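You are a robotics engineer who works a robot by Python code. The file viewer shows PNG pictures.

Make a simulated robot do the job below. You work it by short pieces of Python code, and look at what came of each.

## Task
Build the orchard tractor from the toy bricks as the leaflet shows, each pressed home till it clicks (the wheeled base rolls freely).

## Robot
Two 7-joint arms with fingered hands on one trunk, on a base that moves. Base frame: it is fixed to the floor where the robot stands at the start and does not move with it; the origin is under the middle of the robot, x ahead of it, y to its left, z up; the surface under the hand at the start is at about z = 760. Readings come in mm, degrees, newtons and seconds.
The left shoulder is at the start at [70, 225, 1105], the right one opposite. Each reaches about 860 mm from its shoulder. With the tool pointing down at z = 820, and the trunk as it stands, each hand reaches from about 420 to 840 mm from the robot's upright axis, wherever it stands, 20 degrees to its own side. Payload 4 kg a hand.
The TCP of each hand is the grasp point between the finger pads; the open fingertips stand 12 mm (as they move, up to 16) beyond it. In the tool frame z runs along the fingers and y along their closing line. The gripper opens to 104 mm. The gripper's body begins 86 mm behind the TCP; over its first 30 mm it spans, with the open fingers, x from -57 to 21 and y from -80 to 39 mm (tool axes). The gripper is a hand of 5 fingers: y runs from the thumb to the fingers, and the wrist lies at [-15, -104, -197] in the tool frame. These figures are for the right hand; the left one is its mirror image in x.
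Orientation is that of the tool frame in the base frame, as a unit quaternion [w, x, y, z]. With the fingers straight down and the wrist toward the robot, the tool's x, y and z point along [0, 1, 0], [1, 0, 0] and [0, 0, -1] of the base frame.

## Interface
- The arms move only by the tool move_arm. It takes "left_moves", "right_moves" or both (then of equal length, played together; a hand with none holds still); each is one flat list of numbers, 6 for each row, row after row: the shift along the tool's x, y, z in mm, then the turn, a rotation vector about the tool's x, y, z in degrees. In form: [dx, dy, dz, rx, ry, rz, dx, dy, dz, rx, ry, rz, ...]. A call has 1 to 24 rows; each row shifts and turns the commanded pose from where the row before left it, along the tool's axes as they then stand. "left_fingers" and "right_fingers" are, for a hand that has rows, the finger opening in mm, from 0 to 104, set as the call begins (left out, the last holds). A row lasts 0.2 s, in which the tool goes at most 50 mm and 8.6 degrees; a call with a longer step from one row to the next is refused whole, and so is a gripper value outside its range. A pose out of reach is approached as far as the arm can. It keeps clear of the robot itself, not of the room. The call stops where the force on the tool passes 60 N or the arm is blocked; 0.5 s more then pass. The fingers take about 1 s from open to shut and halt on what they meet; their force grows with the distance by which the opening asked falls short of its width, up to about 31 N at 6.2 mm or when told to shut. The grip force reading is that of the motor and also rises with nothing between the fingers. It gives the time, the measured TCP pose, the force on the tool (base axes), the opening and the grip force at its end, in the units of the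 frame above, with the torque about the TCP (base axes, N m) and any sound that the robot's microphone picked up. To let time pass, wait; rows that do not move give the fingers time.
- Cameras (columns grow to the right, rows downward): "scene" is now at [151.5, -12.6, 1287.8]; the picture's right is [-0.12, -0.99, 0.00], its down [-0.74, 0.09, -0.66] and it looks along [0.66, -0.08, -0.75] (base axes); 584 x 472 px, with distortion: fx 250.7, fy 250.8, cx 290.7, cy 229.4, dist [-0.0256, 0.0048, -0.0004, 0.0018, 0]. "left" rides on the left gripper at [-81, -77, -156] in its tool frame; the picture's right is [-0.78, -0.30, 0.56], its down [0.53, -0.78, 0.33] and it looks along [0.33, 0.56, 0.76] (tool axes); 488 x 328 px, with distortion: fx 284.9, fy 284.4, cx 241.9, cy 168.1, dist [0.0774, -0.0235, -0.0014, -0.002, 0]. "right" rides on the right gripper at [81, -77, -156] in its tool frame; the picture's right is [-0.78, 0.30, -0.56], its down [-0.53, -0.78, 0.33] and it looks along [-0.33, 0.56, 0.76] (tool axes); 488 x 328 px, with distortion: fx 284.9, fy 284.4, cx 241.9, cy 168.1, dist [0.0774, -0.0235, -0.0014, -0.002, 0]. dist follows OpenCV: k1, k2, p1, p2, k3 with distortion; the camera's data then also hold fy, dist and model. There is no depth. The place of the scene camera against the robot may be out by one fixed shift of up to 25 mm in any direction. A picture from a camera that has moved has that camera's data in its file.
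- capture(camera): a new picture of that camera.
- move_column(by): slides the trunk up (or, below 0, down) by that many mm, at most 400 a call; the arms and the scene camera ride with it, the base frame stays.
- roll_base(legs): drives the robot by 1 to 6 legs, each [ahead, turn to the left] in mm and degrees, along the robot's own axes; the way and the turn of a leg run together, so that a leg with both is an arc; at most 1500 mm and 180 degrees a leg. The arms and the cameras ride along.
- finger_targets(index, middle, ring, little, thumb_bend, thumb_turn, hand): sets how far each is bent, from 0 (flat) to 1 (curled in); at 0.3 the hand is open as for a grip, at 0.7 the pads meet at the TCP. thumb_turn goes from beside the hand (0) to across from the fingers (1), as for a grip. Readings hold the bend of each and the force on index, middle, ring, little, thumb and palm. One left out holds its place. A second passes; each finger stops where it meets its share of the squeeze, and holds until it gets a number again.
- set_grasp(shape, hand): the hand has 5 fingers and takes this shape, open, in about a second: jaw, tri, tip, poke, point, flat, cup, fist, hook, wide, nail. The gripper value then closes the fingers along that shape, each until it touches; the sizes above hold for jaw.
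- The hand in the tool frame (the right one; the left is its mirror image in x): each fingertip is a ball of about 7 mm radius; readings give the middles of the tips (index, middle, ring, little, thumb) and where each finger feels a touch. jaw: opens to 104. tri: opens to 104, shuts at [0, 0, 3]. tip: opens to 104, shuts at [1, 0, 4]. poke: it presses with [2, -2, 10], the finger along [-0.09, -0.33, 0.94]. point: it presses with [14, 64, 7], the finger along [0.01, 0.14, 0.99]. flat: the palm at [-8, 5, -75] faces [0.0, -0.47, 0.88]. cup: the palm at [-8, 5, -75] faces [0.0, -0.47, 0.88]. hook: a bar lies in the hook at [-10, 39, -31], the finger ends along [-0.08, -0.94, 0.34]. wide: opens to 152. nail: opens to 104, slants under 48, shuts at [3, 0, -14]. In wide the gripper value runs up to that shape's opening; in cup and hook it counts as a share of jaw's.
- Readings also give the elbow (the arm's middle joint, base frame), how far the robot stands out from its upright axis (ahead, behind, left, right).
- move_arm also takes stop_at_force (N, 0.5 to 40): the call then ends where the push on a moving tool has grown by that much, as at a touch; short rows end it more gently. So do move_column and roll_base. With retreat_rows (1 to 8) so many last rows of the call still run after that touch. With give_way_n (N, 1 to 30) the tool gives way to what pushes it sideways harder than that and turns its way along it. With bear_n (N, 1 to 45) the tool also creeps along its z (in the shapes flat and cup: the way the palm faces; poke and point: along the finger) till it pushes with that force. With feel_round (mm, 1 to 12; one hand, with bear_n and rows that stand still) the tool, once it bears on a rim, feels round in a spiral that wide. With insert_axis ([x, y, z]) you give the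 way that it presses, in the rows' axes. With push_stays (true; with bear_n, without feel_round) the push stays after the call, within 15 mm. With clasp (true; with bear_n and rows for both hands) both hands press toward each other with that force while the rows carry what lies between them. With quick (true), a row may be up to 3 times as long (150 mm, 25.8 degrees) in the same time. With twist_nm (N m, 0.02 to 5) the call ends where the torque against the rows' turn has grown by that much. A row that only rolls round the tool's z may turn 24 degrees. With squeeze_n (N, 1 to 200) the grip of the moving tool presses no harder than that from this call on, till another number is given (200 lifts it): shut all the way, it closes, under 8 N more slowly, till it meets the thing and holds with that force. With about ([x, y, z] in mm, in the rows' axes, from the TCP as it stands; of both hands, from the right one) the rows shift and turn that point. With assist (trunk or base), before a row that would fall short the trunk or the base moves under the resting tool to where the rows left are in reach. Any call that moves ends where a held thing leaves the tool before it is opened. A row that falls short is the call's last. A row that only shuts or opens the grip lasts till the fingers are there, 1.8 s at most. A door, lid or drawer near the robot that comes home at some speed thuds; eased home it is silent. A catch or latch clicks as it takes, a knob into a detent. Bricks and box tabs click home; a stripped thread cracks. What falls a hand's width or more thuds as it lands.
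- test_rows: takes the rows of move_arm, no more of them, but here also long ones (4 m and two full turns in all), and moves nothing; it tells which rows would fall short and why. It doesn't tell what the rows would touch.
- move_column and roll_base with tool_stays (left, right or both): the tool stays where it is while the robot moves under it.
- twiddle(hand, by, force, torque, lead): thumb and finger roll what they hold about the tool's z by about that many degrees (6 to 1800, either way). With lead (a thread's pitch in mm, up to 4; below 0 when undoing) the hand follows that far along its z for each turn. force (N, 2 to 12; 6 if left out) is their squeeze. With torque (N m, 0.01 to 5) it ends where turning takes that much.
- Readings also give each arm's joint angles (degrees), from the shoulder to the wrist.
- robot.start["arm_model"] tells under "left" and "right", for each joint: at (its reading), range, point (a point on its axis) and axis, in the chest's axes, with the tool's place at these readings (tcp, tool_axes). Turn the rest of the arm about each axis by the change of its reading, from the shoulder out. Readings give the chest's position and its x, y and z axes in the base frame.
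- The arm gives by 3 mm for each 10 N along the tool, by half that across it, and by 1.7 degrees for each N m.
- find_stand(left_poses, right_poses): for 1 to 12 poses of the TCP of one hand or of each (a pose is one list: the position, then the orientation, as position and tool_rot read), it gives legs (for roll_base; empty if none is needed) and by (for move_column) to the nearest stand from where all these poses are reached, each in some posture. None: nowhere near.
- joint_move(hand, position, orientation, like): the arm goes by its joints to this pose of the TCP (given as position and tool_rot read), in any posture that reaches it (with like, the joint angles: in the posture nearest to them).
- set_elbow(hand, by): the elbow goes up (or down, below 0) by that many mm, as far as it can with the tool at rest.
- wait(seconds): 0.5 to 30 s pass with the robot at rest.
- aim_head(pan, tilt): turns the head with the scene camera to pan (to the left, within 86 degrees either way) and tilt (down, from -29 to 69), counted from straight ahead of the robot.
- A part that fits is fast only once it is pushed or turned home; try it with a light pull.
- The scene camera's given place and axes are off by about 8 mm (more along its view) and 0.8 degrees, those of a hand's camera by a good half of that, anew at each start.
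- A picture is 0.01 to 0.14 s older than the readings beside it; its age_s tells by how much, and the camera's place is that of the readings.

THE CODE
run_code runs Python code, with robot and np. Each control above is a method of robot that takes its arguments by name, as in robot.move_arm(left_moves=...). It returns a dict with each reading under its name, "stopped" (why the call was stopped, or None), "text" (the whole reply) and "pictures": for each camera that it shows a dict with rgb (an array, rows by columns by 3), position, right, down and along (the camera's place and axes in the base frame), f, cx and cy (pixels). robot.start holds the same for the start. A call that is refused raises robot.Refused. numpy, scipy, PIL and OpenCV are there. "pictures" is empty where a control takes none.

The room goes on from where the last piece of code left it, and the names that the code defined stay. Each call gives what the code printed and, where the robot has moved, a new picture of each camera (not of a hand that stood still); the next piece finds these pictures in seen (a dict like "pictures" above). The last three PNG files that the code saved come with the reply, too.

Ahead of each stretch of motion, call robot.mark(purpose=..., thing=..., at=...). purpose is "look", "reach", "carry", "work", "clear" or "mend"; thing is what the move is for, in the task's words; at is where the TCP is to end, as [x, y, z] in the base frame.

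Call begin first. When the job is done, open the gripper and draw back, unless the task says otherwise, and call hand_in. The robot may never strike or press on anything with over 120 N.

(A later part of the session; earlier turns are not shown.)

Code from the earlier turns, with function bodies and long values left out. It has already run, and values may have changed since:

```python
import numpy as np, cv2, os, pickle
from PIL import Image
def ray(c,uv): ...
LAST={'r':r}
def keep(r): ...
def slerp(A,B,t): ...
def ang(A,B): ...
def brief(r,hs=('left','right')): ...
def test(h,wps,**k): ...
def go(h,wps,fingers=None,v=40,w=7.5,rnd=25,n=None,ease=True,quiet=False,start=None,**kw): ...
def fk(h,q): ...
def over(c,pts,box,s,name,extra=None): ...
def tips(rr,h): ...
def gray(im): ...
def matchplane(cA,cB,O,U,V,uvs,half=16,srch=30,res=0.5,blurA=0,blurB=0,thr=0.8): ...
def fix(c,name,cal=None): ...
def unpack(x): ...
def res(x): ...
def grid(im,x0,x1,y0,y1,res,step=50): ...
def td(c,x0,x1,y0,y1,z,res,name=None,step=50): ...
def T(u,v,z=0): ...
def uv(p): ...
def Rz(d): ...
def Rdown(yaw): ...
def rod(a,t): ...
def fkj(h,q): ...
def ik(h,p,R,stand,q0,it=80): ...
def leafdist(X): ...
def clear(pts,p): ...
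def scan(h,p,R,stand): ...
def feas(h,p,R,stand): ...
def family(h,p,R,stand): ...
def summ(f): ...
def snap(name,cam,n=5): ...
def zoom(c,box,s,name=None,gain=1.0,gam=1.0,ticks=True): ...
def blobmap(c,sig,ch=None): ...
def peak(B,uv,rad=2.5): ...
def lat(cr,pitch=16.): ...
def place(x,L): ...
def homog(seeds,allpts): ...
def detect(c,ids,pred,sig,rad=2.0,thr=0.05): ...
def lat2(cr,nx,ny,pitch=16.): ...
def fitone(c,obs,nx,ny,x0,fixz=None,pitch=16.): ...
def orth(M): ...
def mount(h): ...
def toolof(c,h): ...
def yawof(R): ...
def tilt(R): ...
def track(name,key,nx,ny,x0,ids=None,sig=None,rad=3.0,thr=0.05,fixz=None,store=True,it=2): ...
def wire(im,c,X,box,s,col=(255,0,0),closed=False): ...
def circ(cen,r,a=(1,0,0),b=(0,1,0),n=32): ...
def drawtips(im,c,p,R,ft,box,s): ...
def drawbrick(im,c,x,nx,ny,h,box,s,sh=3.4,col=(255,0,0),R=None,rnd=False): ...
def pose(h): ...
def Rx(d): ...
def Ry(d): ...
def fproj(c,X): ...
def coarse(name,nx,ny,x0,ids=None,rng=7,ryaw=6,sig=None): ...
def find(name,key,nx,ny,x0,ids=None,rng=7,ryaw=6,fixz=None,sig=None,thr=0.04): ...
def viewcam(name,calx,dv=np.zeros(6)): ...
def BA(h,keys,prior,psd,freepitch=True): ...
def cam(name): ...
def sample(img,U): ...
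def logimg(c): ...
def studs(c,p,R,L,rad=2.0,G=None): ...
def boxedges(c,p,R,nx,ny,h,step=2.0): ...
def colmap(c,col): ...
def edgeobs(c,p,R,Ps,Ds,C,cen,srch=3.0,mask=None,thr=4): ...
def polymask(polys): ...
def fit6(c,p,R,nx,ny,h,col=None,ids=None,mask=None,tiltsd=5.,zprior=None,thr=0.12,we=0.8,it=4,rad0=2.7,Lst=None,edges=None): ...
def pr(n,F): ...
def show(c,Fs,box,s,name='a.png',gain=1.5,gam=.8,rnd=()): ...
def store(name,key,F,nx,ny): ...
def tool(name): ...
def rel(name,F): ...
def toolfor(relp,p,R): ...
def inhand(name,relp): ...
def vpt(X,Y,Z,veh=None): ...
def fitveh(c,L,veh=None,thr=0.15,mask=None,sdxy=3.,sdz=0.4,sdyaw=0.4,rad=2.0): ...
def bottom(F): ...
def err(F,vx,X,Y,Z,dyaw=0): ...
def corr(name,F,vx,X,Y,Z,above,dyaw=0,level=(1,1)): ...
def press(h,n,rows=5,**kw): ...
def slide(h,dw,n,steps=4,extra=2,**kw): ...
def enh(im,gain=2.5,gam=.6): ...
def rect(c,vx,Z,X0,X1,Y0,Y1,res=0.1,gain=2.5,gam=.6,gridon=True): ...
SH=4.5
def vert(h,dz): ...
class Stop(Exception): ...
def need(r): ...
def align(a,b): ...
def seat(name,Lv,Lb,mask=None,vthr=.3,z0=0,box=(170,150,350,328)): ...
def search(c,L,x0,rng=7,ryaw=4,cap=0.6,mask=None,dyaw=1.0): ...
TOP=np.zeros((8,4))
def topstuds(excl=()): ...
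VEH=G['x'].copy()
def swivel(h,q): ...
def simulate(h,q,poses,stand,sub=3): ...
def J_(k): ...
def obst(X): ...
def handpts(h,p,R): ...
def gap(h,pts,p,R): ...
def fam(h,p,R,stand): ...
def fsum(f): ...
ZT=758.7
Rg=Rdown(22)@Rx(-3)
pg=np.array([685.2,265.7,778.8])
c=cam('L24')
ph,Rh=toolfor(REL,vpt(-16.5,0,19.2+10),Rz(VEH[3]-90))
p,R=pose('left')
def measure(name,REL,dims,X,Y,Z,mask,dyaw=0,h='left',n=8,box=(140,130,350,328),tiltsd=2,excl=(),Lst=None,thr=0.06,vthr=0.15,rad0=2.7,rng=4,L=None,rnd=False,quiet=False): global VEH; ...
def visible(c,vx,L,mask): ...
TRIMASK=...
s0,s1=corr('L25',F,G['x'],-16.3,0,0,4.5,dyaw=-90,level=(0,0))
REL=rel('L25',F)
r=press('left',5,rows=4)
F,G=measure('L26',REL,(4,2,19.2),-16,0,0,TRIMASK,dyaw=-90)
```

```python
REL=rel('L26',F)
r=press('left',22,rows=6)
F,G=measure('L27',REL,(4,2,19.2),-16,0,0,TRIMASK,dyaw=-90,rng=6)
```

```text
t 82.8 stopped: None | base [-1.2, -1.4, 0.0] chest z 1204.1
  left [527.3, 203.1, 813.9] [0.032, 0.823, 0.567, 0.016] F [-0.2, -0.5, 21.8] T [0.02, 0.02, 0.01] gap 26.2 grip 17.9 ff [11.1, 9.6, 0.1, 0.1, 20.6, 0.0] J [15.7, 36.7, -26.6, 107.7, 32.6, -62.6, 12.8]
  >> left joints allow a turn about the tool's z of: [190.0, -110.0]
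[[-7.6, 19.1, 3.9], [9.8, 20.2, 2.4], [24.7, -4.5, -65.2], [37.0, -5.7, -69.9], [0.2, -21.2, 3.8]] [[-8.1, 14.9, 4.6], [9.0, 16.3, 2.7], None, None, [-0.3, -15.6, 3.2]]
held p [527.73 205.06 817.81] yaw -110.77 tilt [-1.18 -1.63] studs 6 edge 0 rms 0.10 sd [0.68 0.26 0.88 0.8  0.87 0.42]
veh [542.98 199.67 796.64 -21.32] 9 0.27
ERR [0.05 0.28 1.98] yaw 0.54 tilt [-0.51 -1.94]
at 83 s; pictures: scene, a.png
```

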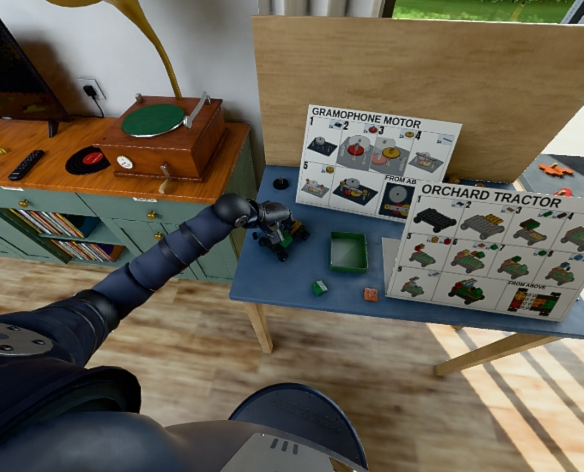

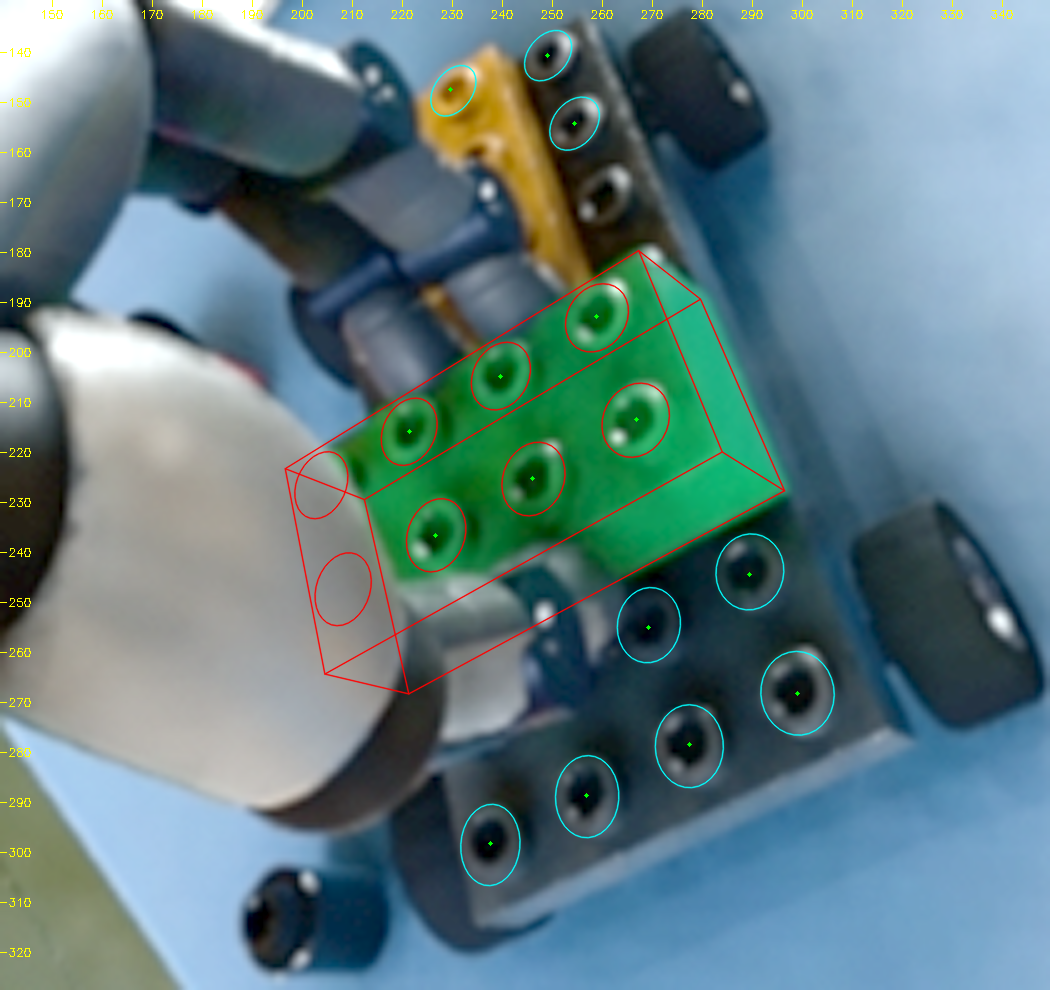

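```python
REL=rel('L27',F)
r=press('left',30,rows=6,squeeze_n=28,left_fingers=0)
F,G=measure('L28',REL,(4,2,19.2),-16,0,0,TRIMASK,dyaw=-90,rng=6)
```

```text
t 84.2 stopped: None | base [-1.2, -1.4, 0.0] chest z 1203.8
  left [527.7, 203.7, 813.5] [0.034, 0.823, 0.567, 0.018] F [0.2, 1.1, 29.7] T [-0.04, 0.0, 0.03] gap 25.4 grip 28.1 ff [17.2, 14.6, 0.0, 0.0, 31.6, 0.0] J [15.5, 36.6, -26.6, 107.5, 32.5, -61.9, 12.7]
  >> left joints allow a turn about the tool's z of: [190.0, -120.0]
[[-9.4, 20.5, 3.9], [9.2, 19.9, 3.0], [24.7, -4.5, -65.2], [37.0, -5.7, -69.9], [-0.2, -20.1, 1.7]] [[-9.6, 16.6, 2.9], [10.5, 15.8, 3.2], None, None, [-0.2, -16.0, 2.5]]
held p [529.18 205.   818.18] yaw -111.37 tilt [-0.74 -1.36] studs 6 edge 0 rms 0.15 sd [0.77 0.27 0.95 0.86 0.92 0.46]
veh [544.47 199.59 796.68 -21.41] 9 0.19
ERR [-0.13  0.09  2.31] yaw 0.04 tilt [-0.19 -1.54]
at 84 s; pictures: scene, a.png
```

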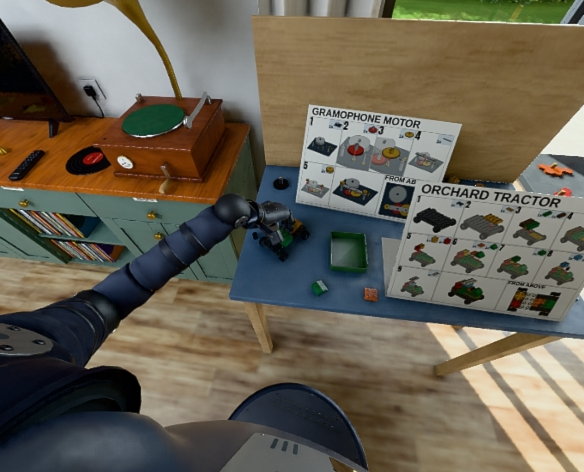

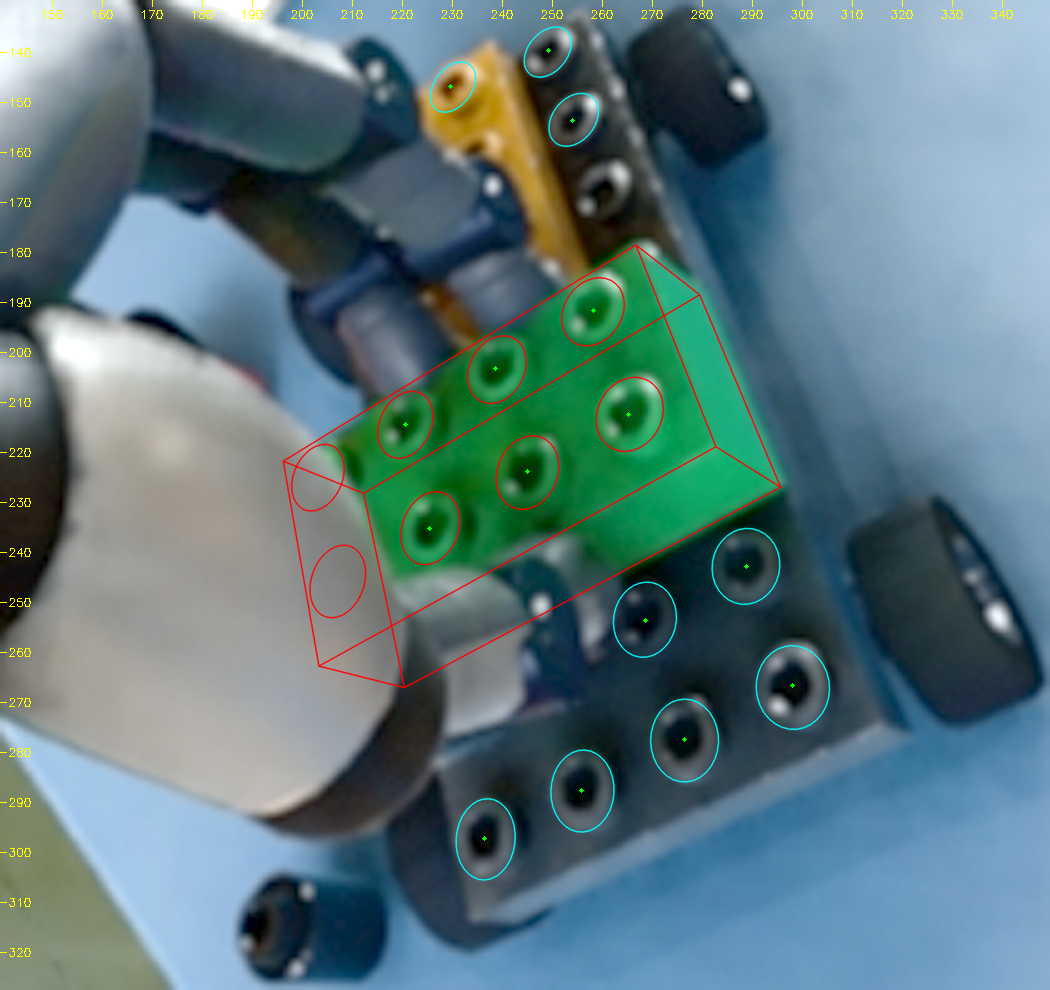

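```python
REL=rel('L28',F)
r=press('left',40,rows=5)
F,G=measure('L29',REL,(4,2,19.2),-16,0,0,TRIMASK,dyaw=-90,rng=7)
```

```text
t 85.4 stopped: None | base [-1.2, -1.4, 0.0] chest z 1205.1
  left [529.1, 202.8, 811.6] [0.038, 0.822, 0.567, 0.022] F [0.4, 0.7, 38.3] T [-0.06, -0.04, 0.06] gap 26.1 grip 28.5 ff [20.5, 15.6, 0.0, 0.0, 32.8, 0.0] J [15.3, 36.5, -26.6, 107.1, 32.2, -61.0, 12.5]
  >> left joints allow a turn about the tool's z of: [190.0, -120.0]
[[-9.2, 18.3, 4.1], [10.2, 19.5, 1.6], [24.7, -4.5, -65.2], [37.0, -5.7, -69.9], [-0.2, -20.1, 1.7]] [[-8.4, 15.2, 5.2], [9.9, 16.6, 2.1], None, None, [-0.5, -16.0, 2.0]]
held p [529.8  204.78 818.41] yaw -111.27 tilt [-0.13 -1.35] studs 6 edge 0 rms 0.15 sd [1.   0.35 1.21 0.89 0.85 0.45]
veh [545.97 199.68 795.93 -21.46] 9 0.33
ERR [-1.07 -0.63  3.29] yaw 0.20 tilt [ 0.38 -1.3 ]
at 85 s; pictures: scene, a.png
```

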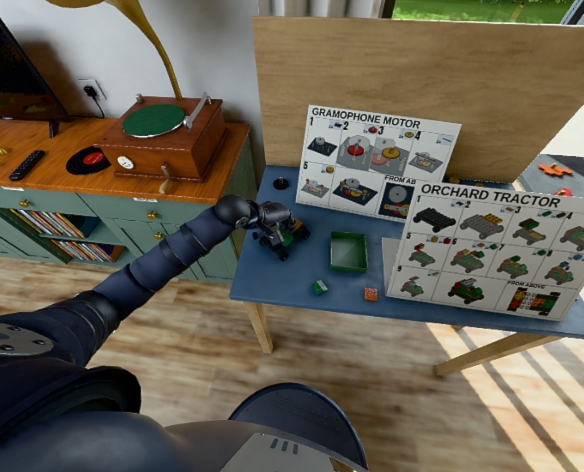

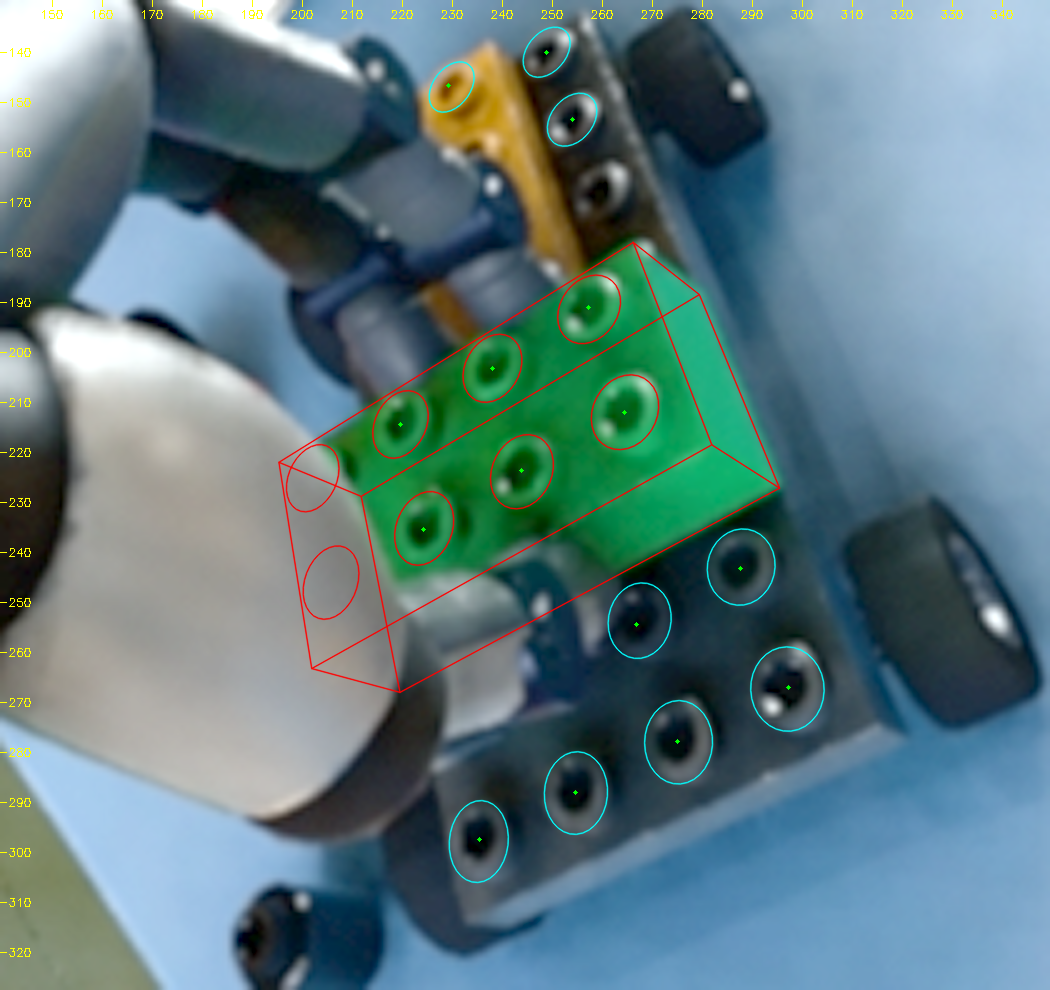

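```python
r=need(press('left',1,rows=5))
r=keep(robot.move_arm(left_moves=vert('left',0.5)+vert('left',0.5)+vert('left',1),left_fingers=44));brief(r,('left',))
snap('L30','left');c=cam('L30')
```

```text
t 86.6 stopped: None | base [-1.2, -1.4, 0.0] chest z 1204.6
  left [525.4, 203.4, 814.7] [0.025, 0.823, 0.567, 0.01] F [-0.1, 0.6, 1.1] T [0.01, -0.02, 0.02] gap 24.6 grip 28.4 ff [14.2, 12.2, 0.0, 0.1, 26.4, 0.0] J [15.9, 36.9, -26.6, 108.2, 33.1, -63.8, 13.1]
  >> left joints allow a turn about the tool's z of: [190.0, -110.0]
[[-9.2, 18.3, 4.1], [9.7, 20.0, 2.5], [24.7, -4.5, -65.2], [37.0, -5.7, -69.9], [0.2, -21.5, 2.2]] [[-8.4, 15.1, 3.1], [10.1, 16.0, 2.8], None, None, [0.1, -16.7, 3.6]]
t 88.5 stopped: None | base [-1.2, -1.4, 0.0] chest z 1204.8
  left [524.3, 204.5, 816.2] [0.025, 0.823, 0.567, 0.009] F [0.2, 0.0, -0.6] T [0.0, 0.0, 0.01] gap 43.9 grip 0.2 ff [0.0, 0.0, 0.0, 0.0, 0.0, 0.0] J [15.8, 37.0, -26.6, 108.5, 33.1, -64.0, 13.2]
  >> left joints allow a turn about the tool's z of: [190.0, -110.0]
at 89 s; pictures: scene, right, left
```

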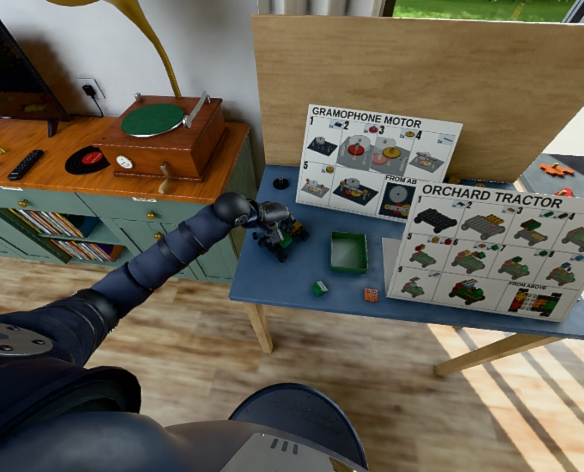

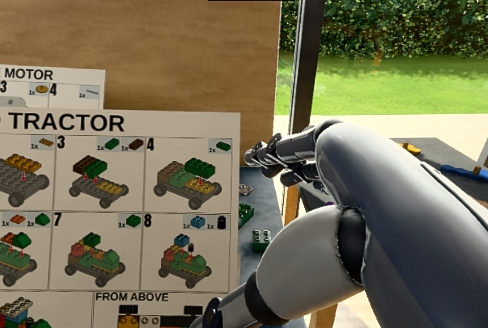

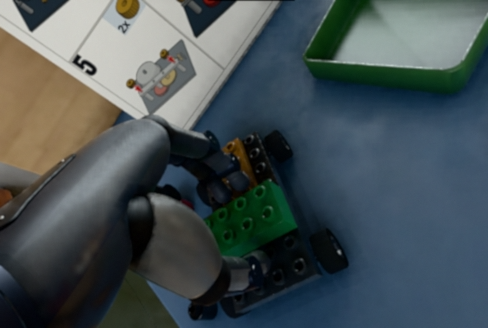

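```python
def lift(h,dz,n=2):
    z0=LAST['r'][h+'_position'][2];r=keep(robot.move_arm(**{h+'_moves':vert(h,dz/n)*n}))
    if r['stopped']:
        brief(r,(h,))
        if 'left the tool' not in r['stopped']: raise Stop(r['stopped'])
        left=z0+dz-r[h+'_position'][2];r=need(keep(robot.move_arm(**{h+'_moves':vert(h,left/n)*n})))
    return r
TOP[2:4,:]=19.2+2
x,sc=search(c,visible(c,VEH,topstuds(),TRIMASK),VEH,rng=6,ryaw=2);G=fitveh(c,[l for l in visible(c,x,topstuds(),TRIMASK) if l[2]<10],veh=x);print(G['x'],G['ns'],G['rs']);VEH=G['x'].copy()
r=lift('left',19);assert r['left_position'][2]>832
Rp=Rdown(VEH[3]);pp=vpt(-17,0,21.2+13)
r=need(go('left',[(pp+[0,0,3],Rp)],fingers=0,squeeze_n=20,n=4,ease=False));print(r['left_fingertips'])
r=need(press('left',6,rows=4))
snap('L31','left');zoom(cam('L31'),(150,130,350,328),5,'a.png',gain=2,gam=.7)
```

```text
[540.98 200.65 796.84 -21.37] 8 0.36557724010937565
t 90.5 stopped: None | base [-1.2, -1.4, 0.0] chest z 1204.8
  left [526.8, 207.9, 835.7] [0.002, 0.824, 0.567, 0.0] F [0.5, 0.4, -0.3] T [0.01, 0.01, 0.01] gap 18.3 grip 0.0 ff [0.2, 0.0, 0.0, 0.0, 0.0, 0.0] J [19.7, 37.2, -27.0, 109.0, 35.2, -70.4, 13.6]
  >> left joints allow a turn about the tool's z of: [190.0, -100.0]
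[[-8.1, 16.6, 4.1], [9.2, 12.2, 4.3], [25.1, -6.8, -55.4], [35.5, -7.4, -62.2], [0.0, -18.0, 2.3]]
t 91.9 stopped: None | base [-1.2, -1.4, 0.0] chest z 1204.8
  left [526.0, 204.8, 829.8] [0.004, 0.824, 0.567, 0.001] F [0.0, -0.9, 4.5] T [-0.03, 0.01, 0.0] gap 0.0 grip 20.0 ff [0.1, 0.1, 0.0, 0.0, 0.0, 0.0] J [19.3, 36.9, -27.2, 108.6, 34.8, -69.4, 13.5]
  >> left joints allow a turn about the tool's z of: [190.0, -100.0]
[[-3.9, 1.6, 2.4], [6.9, 0.3, 2.8], [25.3, -6.7, -59.7], [35.9, -8.4, -64.4], [0.1, -5.4, 3.4]] None
at 93 s; pictures: scene, left, a.png
```

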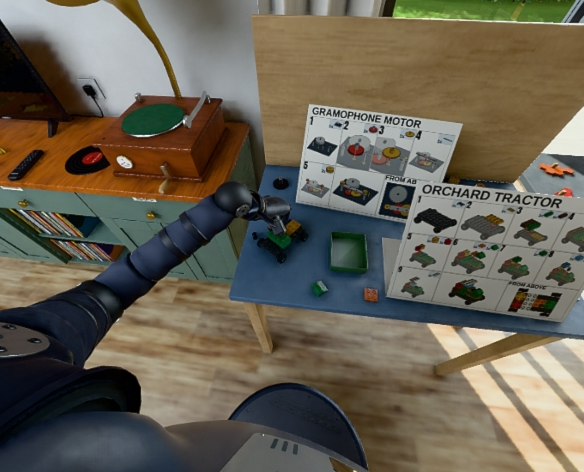

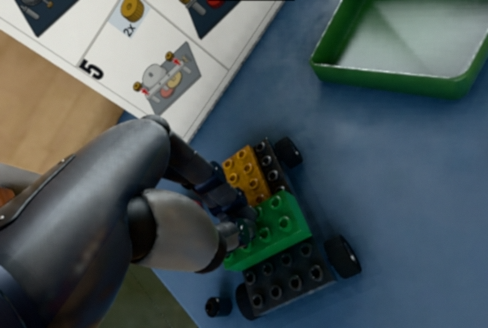

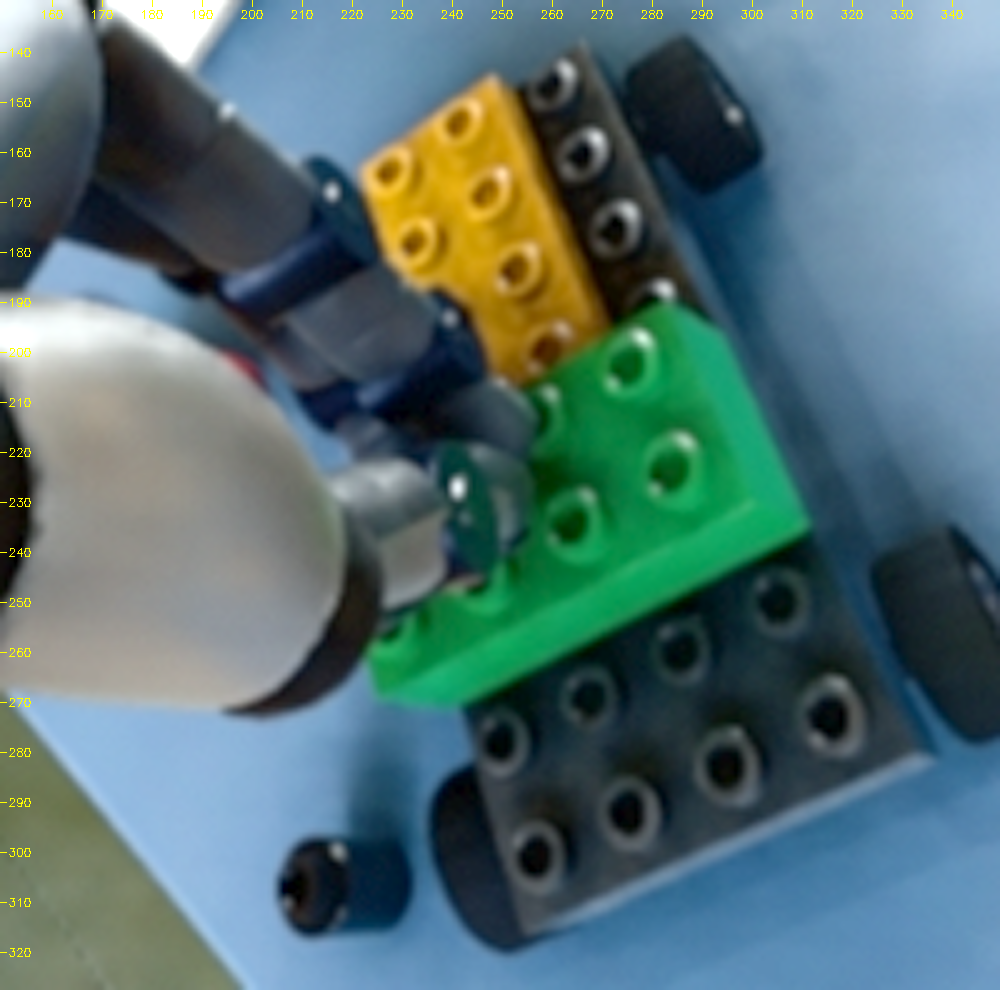

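```python
r=need(press('left',28,rows=7))
snap('L32','left');zoom(cam('L32'),(150,130,350,328),5,'a.png',gain=2,gam=.7)
```

```text
t 95.1 stopped: None | base [-1.2, -1.4, 0.0] chest z 1204.0
  left [529.4, 204.3, 830.1] [0.013, 0.824, 0.567, 0.007] F [0.1, -0.8, 28.3] T [-0.21, -0.02, 0.02] gap 0.0 grip 20.5 ff [44.5, 0.1, 0.0, 0.0, 0.0, 0.0] J [18.8, 36.8, -27.0, 107.9, 34.5, -67.4, 13.1]
  >> left joints allow a turn about the tool's z of: [190.0, -110.0]
[[-3.2, -0.7, 2.7], [7.2, -1.2, 2.0], [25.2, -3.6, -65.4], [36.5, -6.2, -71.1], [1.2, -6.2, 3.1]] [[-5.7, 0.3, 7.1], None, None, None, None]
at 95 s; pictures: scene, a.png
```

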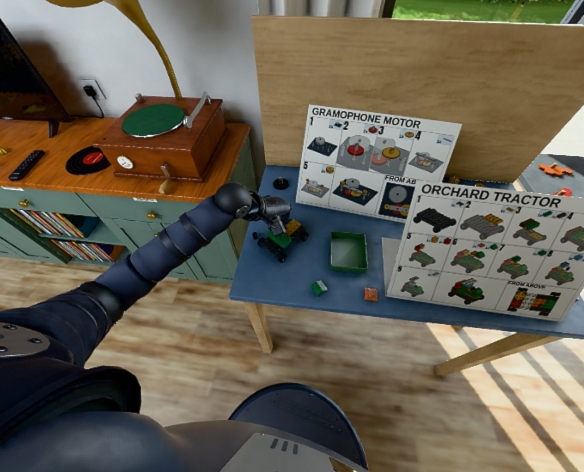

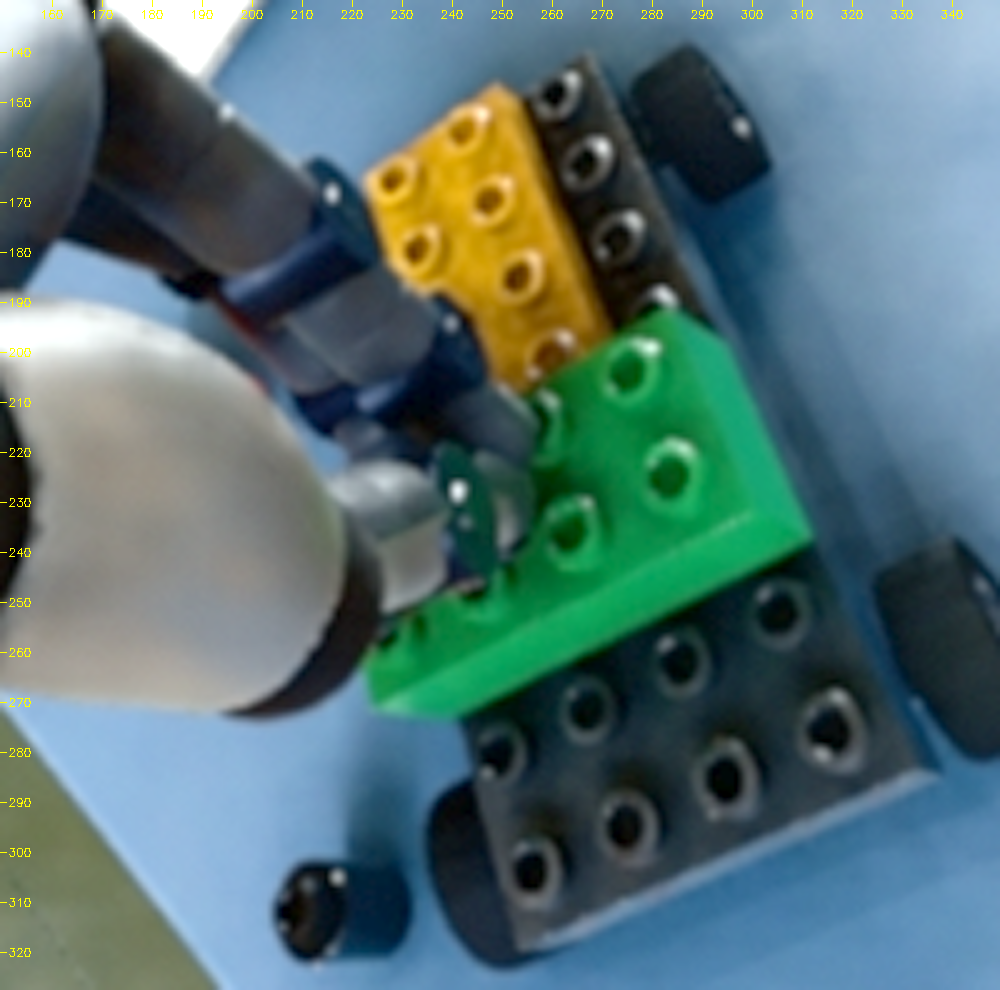

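```python
def fitfree(c,L,x0,thr=.12,mask=None):
    F=fit6(c,x0[:3],Rz(x0[3]),8,4,9.6,Lst=L,thr=thr,mask=mask,tiltsd=1.5,rad0=2.0);return F
def seat2(name,Lv,Lb,mask,z0=1.0,rng=7):
    c=cam(name);x,sc=search(c,Lv,VEH,rng=rng,ryaw=2,mask=mask);G=fitfree(c,Lv,x,mask=mask);pr('veh',G);Lb=np.array(Lb,float)
    so=studs(c,G['p'],G['R'],Lb+[0,0,z0],2.7)
    for l,(u,s) in zip(Lb,so):
        if u is None or s<0.05 or mask(u[None])[0]:continue
        d=G['R'].T@ray(c,[u])[0];o=G['R'].T@(c['position']-G['p'])
        t=((l-o)[:2]@d[:2])/(d[:2]@d[:2]);q=o+d*t
        print('  stud',l,'above home %.2f'%(q[2]-l[2]),'side miss %.2f'%np.linalg.norm((q-l)[:2]),round(s,2))
    return G
PM=polymask([[(150,100),(215,155),(228,185),(258,210),(258,245),(225,258),(200,275),(120,270),(60,328),(0,328),(0,200)]])
TOP[2:4,:]=19.2
Lv=[l for l in topstuds() if (l[0]<-32) or (l[0]>16 and l[1]<16)]
Lg=[l for l in topstuds() if -32<l[0]<0]
for k in('L31','L32'): G=seat2(k,Lv,Lg,PM,z0=2)
```

```text
veh p [537.41 201.98 795.76] yaw -21.43 tilt [ 0.04 -0.03] studs 16 edge 0 rms 0.18 sd [0.22 0.13 0.4  0.37 0.4  0.16]
  stud [-24.  -24.   19.2] above home 0.52 side miss 0.30 0.45
  stud [-24.   -8.   19.2] above home 0.86 side miss 0.28 0.51
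  stud [ -8.  -24.   19.2] above home 0.61 side miss 0.27 0.37
veh p [539.79 201.95 796.33] yaw -21.40 tilt [0.21 0.11] studs 16 edge 0 rms 0.19 sd [0.2  0.12 0.36 0.38 0.38 0.16]
  stud [-24.  -24.   19.2] above home 0.41 side miss 0.14 0.51
  stud [-24.   -8.   19.2] above home 0.85 side miss 0.40 0.46
  stud [ -8.  -24.   19.2] above home 0.45 side miss 0.14 0.4
at 95 s; pictures: none, as the robot has not moved
```

```python
for k in('L26','L27','L28','L29','L30'):
    print(k);G=seat2(k,[l for l in Lv if not(l[0]==-40 and l[1]>-20) and not(l[0]==8)],Lg,TRIMASK,z0=1.5)
```

```text
L26
veh p [541.18 200.19 795.98] yaw -21.39 tilt [ 0.05 -0.06] studs 9 edge 0 rms 0.16 sd [0.28 0.14 0.42 0.4  0.47 0.18]
  stud [-24.  -24.   19.2] above home 0.89 side miss 0.36 0.48
  stud [-24.   -8.   19.2] above home 1.23 side miss 0.63 0.55
  stud [-24.    8.   19.2] above home 1.57 side miss 0.04 0.59
  stud [ -8.  -24.   19.2] above home 1.07 side miss 0.44 0.31
  stud [-8.  -8.  19.2] above home 1.43 side miss 0.32 0.39
  stud [-8.   8.  19.2] above home 1.82 side miss 0.21 0.46
L27
veh p [543.26 199.75 796.43] yaw -21.48 tilt [-0.7  -0.32] studs 9 edge 0 rms 0.15 sd [0.27 0.14 0.39 0.4  0.42 0.15]
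  stud [-24.  -24.   19.2] above home 1.16 side miss 0.61 0.42
  stud [-24.   -8.   19.2] above home 1.63 side miss 0.32 0.59
  stud [-24.    8.   19.2] above home 1.73 side miss 0.17 0.56
  stud [ -8.  -24.   19.2] above home 1.61 side miss 0.54 0.39
  stud [-8.  -8.  19.2] above home 1.76 side miss 0.19 0.46
  stud [-8.   8.  19.2] above home 1.86 side miss 0.16 0.47
L28
veh p [544.45 199.54 796.8 ] yaw -21.42 tilt [-0.18 -0.42] studs 10 edge 0 rms 0.19 sd [0.26 0.14 0.37 0.39 0.39 0.15]
  stud [-24.  -24.   19.2] above home 1.23 side miss 0.04 0.52
  stud [-24.   -8.   19.2] above home 1.54 side miss 0.22 0.6
  stud [-24.    8.   19.2] above home 1.93 side miss 0.11 0.59
  stud [ -8.  -24.   19.2] above home 1.27 side miss 0.32 0.38
  stud [-8.  -8.  19.2] above home 1.85 side miss 0.11 0.44
  stud [-8.   8.  19.2] above home 1.81 side miss 0.09 0.41
L29
veh p [546.22 199.73 795.62] yaw -21.60 tilt [-0.46 -0.13] studs 10 edge 0 rms 0.24 sd [0.28 0.13 0.38 0.42 0.42 0.16]
  stud [-24.  -24.   19.2] above home 1.27 side miss 0.46 0.47
  stud [-24.   -8.   19.2] above home 1.81 side miss 0.41 0.56
  stud [-24.    8.   19.2] above home 2.07 side miss 0.11 0.62
  stud [ -8.  -24.   19.2] above home 1.67 side miss 0.73 0.35
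  stud [-8.  -8.  19.2] above home 1.65 side miss 0.38 0.4
  stud [-8.   8.  19.2] above home 2.06 side miss 0.15 0.46
L30
veh p [539.93 200.29 798.33] yaw -20.94 tilt [1.17 0.2 ] studs 8 edge 0 rms 0.27 sd [0.38 0.16 0.54 0.48 0.54 0.21]
  stud [-24.  -24.   19.2] above home -0.45 side miss 0.03 0.42
  stud [-24.   -8.   19.2] above home 0.35 side miss 0.01 0.57
  stud [-24.    8.   19.2] above home 1.06 side miss 0.14 0.47
  stud [ -8.  -24.   19.2] above home -0.03 side miss 0.21 0.46
  stud [-8.  -8.  19.2] above home 0.61 side miss 0.27 0.5
  stud [-8.   8.  19.2] above home 1.44 side miss 0.34 0.48
at 95 s; pictures: none, as the robot has not moved
```

```python
HEARD=[]
def keep(r):
    LAST['r']=r
    for l in r['text'].split('\n'):
        if l.startswith('heard'): HEARD.append((r['t'],l));print('!!!',r['t'],l)
    return r
r=need(press('left',42,rows=6))
snap('L33','left');G=seat2('L33',Lv,Lg,PM,z0=1);zoom(cam('L33'),(200,130,350,328),6,'a.png',gain=2,gam=.7)
```

```text
t 96.5 stopped: None | base [-1.2, -1.4, 0.0] chest z 1203.8
  left [531.3, 205.3, 828.5] [0.018, 0.823, 0.568, 0.011] F [-0.6, 1.0, 42.8] T [-0.25, 0.02, 0.01] gap 0.0 grip 20.3 ff [57.8, 0.1, 0.0, 0.0, 0.0, 0.1] J [18.6, 36.7, -26.9, 107.6, 34.2, -66.5, 12.9]
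  >> left joints allow a turn about the tool's z of: [190.0, -110.0]
[[-4.1, -1.4, 1.7], [8.1, -1.5, 1.6], [25.2, -3.6, -65.4], [36.5, -6.2, -71.1], [1.2, -6.2, 3.1]] [[-6.0, -0.8, 6.7], None, None, None, None]
veh p [540.09 202.24 796.37] yaw -21.41 tilt [-0.   -0.08] studs 16 edge 0 rms 0.20 sd [0.24 0.14 0.42 0.34 0.43 0.17]
  stud [-24.  -24.   19.2] above home 0.30 side miss 0.14 0.48
  stud [-24.   -8.   19.2] above home 0.88 side miss 0.13 0.49
  stud [ -8.  -24.   19.2] above home 0.50 side miss 0.26 0.39
at 97 s; pictures: scene, a.png
```

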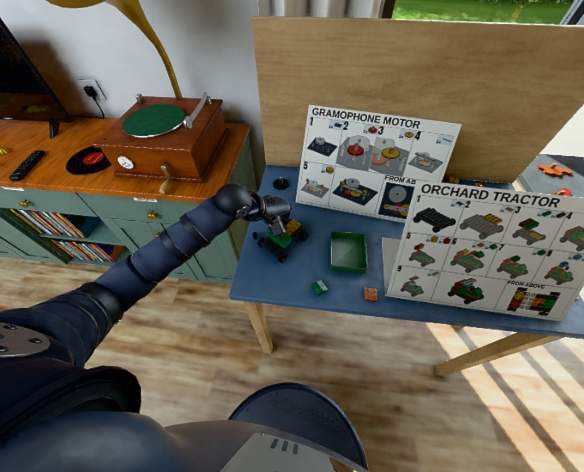

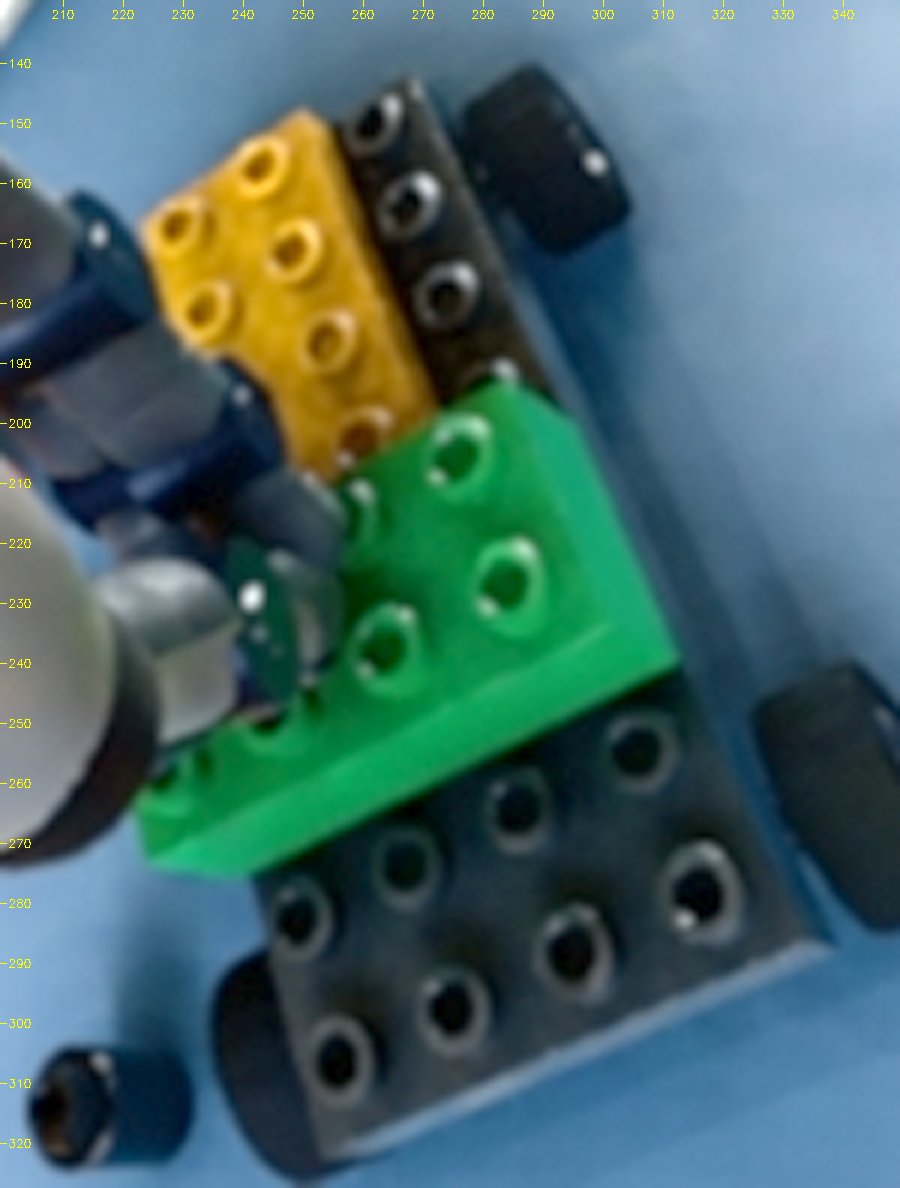

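```python
r=need(press('left',1,rows=4))
r=lift('left',32,n=3);brief(r,('left',))
snap('L34','left',n=10);c=cam('L34')
Lv=[l for l in topstuds() if not -32<l[0]<0];Lv=visible(c,VEH,Lv,PM)
G=seat2('L34',Lv,Lg,PM,z0=1);zoom(c,(215,140,355,328),6,'a.png',gain=2,gam=.7)
```

```text
t 97.7 stopped: None | base [-1.2, -1.4, 0.0] chest z 1204.6
  left [527.9, 205.6, 830.1] [0.004, 0.823, 0.568, 0.0] F [-1.1, -1.0, 3.4] T [-0.02, 0.01, -0.03] gap 0.0 grip 19.8 ff [0.0, 0.0, 0.0, 0.2, 0.0, 0.1] J [19.4, 36.9, -27.2, 108.4, 34.8, -69.4, 13.4]
  >> left joints allow a turn about the tool's z of: [190.0, -100.0]
[[-4.0, 0.9, 3.4], [7.4, -0.7, 3.0], [25.2, -3.6, -65.4], [36.5, -6.2, -71.1], [0.7, -6.2, 2.9]] None
t 98.7 stopped: None | base [-1.2, -1.4, 0.0] chest z 1203.7
  left [526.7, 204.8, 860.7] [0.002, 0.824, 0.567, 0.0] F [-0.5, -0.1, 0.7] T [0.05, -0.01, -0.03] gap 0.0 grip 19.8 ff [0.1, 0.0, 0.0, 0.0, 0.0, 0.0] J [21.9, 37.6, -26.4, 111.5, 36.5, -74.3, 14.7]
  >> left joints allow a turn about the tool's z of: [190.0, -100.0]
veh p [538.02 201.86 796.15] yaw -21.45 tilt [-0.19  0.19] studs 19 edge 0 rms 0.15 sd [0.2  0.12 0.43 0.38 0.38 0.14]
  stud [-24.  -24.   19.2] above home -0.42 side miss 0.10 0.52
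  stud [-24.   -8.   19.2] above home 0.41 side miss 0.26 0.53
  stud [-24.    8.   19.2] above home 1.25 side miss 0.25 0.55
  stud [-24.   24.   19.2] above home 1.83 side miss 0.11 0.54
  stud [ -8.  -24.   19.2] above home 0.01 side miss 0.30 0.46
  stud [-8.  -8.  19.2] above home 0.51 side miss 0.19 0.34
  stud [-8.   8.  19.2] above home 1.11 side miss 0.07 0.47
at 99 s; pictures: scene, right, left, a.png
```

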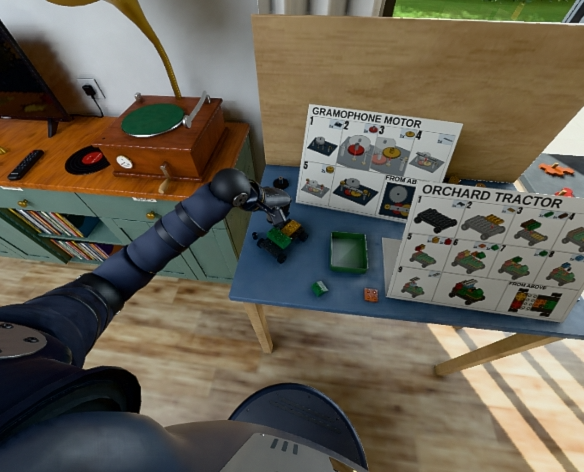

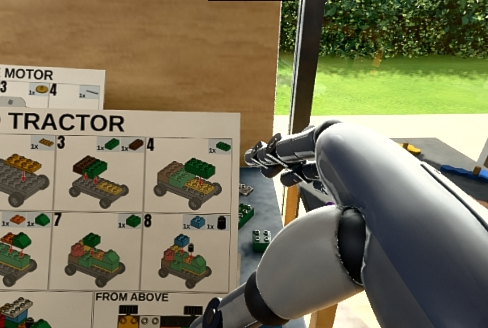

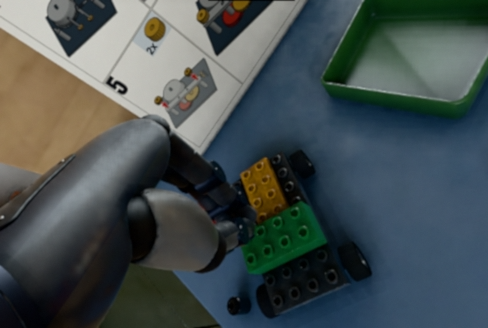

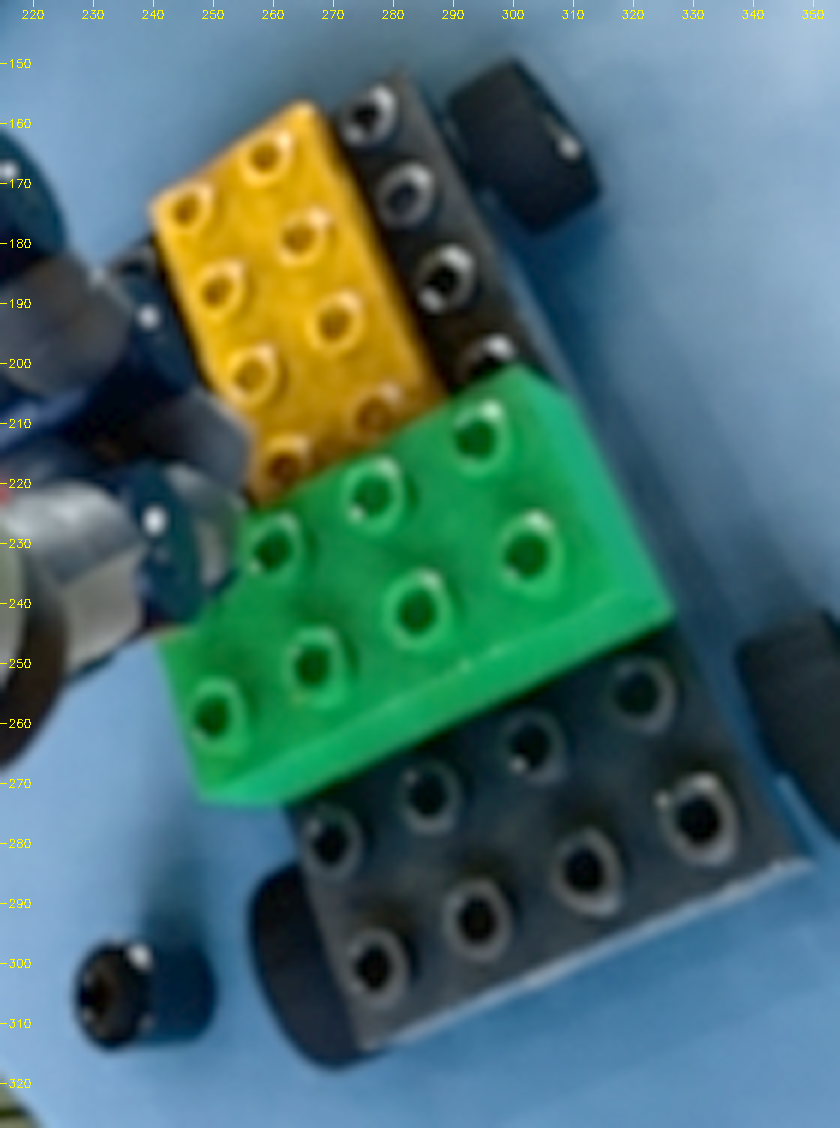

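```python
def relpose(G,F,X,Y,Z):
    Rr=G['R'].T@F['R'];pb=G['R'].T@(bottom(F)-G['p'])-[X,Y,Z-SH];a,b=F['dims'][0]*8,F['dims'][1]*8
    print('bottom off',pb,'yaw %.2f'%np.degrees(np.arctan2(Rr[1,0],Rr[0,0])),'tilt',np.degrees(Rr[:2,2]))
    for i in(a,-a):
        for j in(b,-b): q=pb+Rr@[i,j,0];print('   corner',np.round(q[:2]),'height %.2f'%q[2])
VEH[:2]=G['p'][:2];VEH[3]=G['yaw']
F=fit6(c,vpt(-16,0,20.5),Rz(VEH[3]-90),4,2,19.2,mask=PM,tiltsd=10,thr=.06);pr('green',F);relpose(G,F,-16,0,0)
Fy=fit6(c,vpt(32,0,6.8),Rz(VEH[3]),4,2,6.4,mask=PM,tiltsd=10,thr=.06,ids=[(a,b) for a in(1,2,3) for b in(0,1)]);pr('yellow',Fy);relpose(G,Fy,32,0,0)
H=dict(p=G['p']+G['R']@[-16,0,19.2],R=G['R']@Rz(-90),dims=(4,2,19.2))
show(c,[F,H],(230,190,340,290),11,gain=1.8,gam=.7)
```

```text
green p [521.19 206.87 819.83] yaw -112.23 tilt [-0.04  0.14] studs 7 edge 0 rms 0.05 sd [0.68 0.35 1.38 1.05 1.25 0.42]
bottom off [-1.46 -1.54  4.55] yaw -90.78 tilt [0.16 0.01]
   corner [ 14. -34.] height 4.51
   corner [-18. -33.] height 4.60
   corner [15. 30.] height 4.50
   corner [-17.  31.] height 4.59
yellow p [567.65 190.23 802.87] yaw -21.22 tilt [0.86 0.22] studs 6 edge 0 rms 0.09 sd [1.74 0.41 2.58 1.38 1.21 0.5 ]
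bottom off [-0.32 -0.08  0.18] yaw 0.23 tilt [0.96 0.41]
   corner [32. 16.] height -0.47
   corner [ 32. -16.] height -0.24
   corner [-32.  16.] height 0.61
   corner [-32. -16.] height 0.83
at 99 s; pictures: a.png
```

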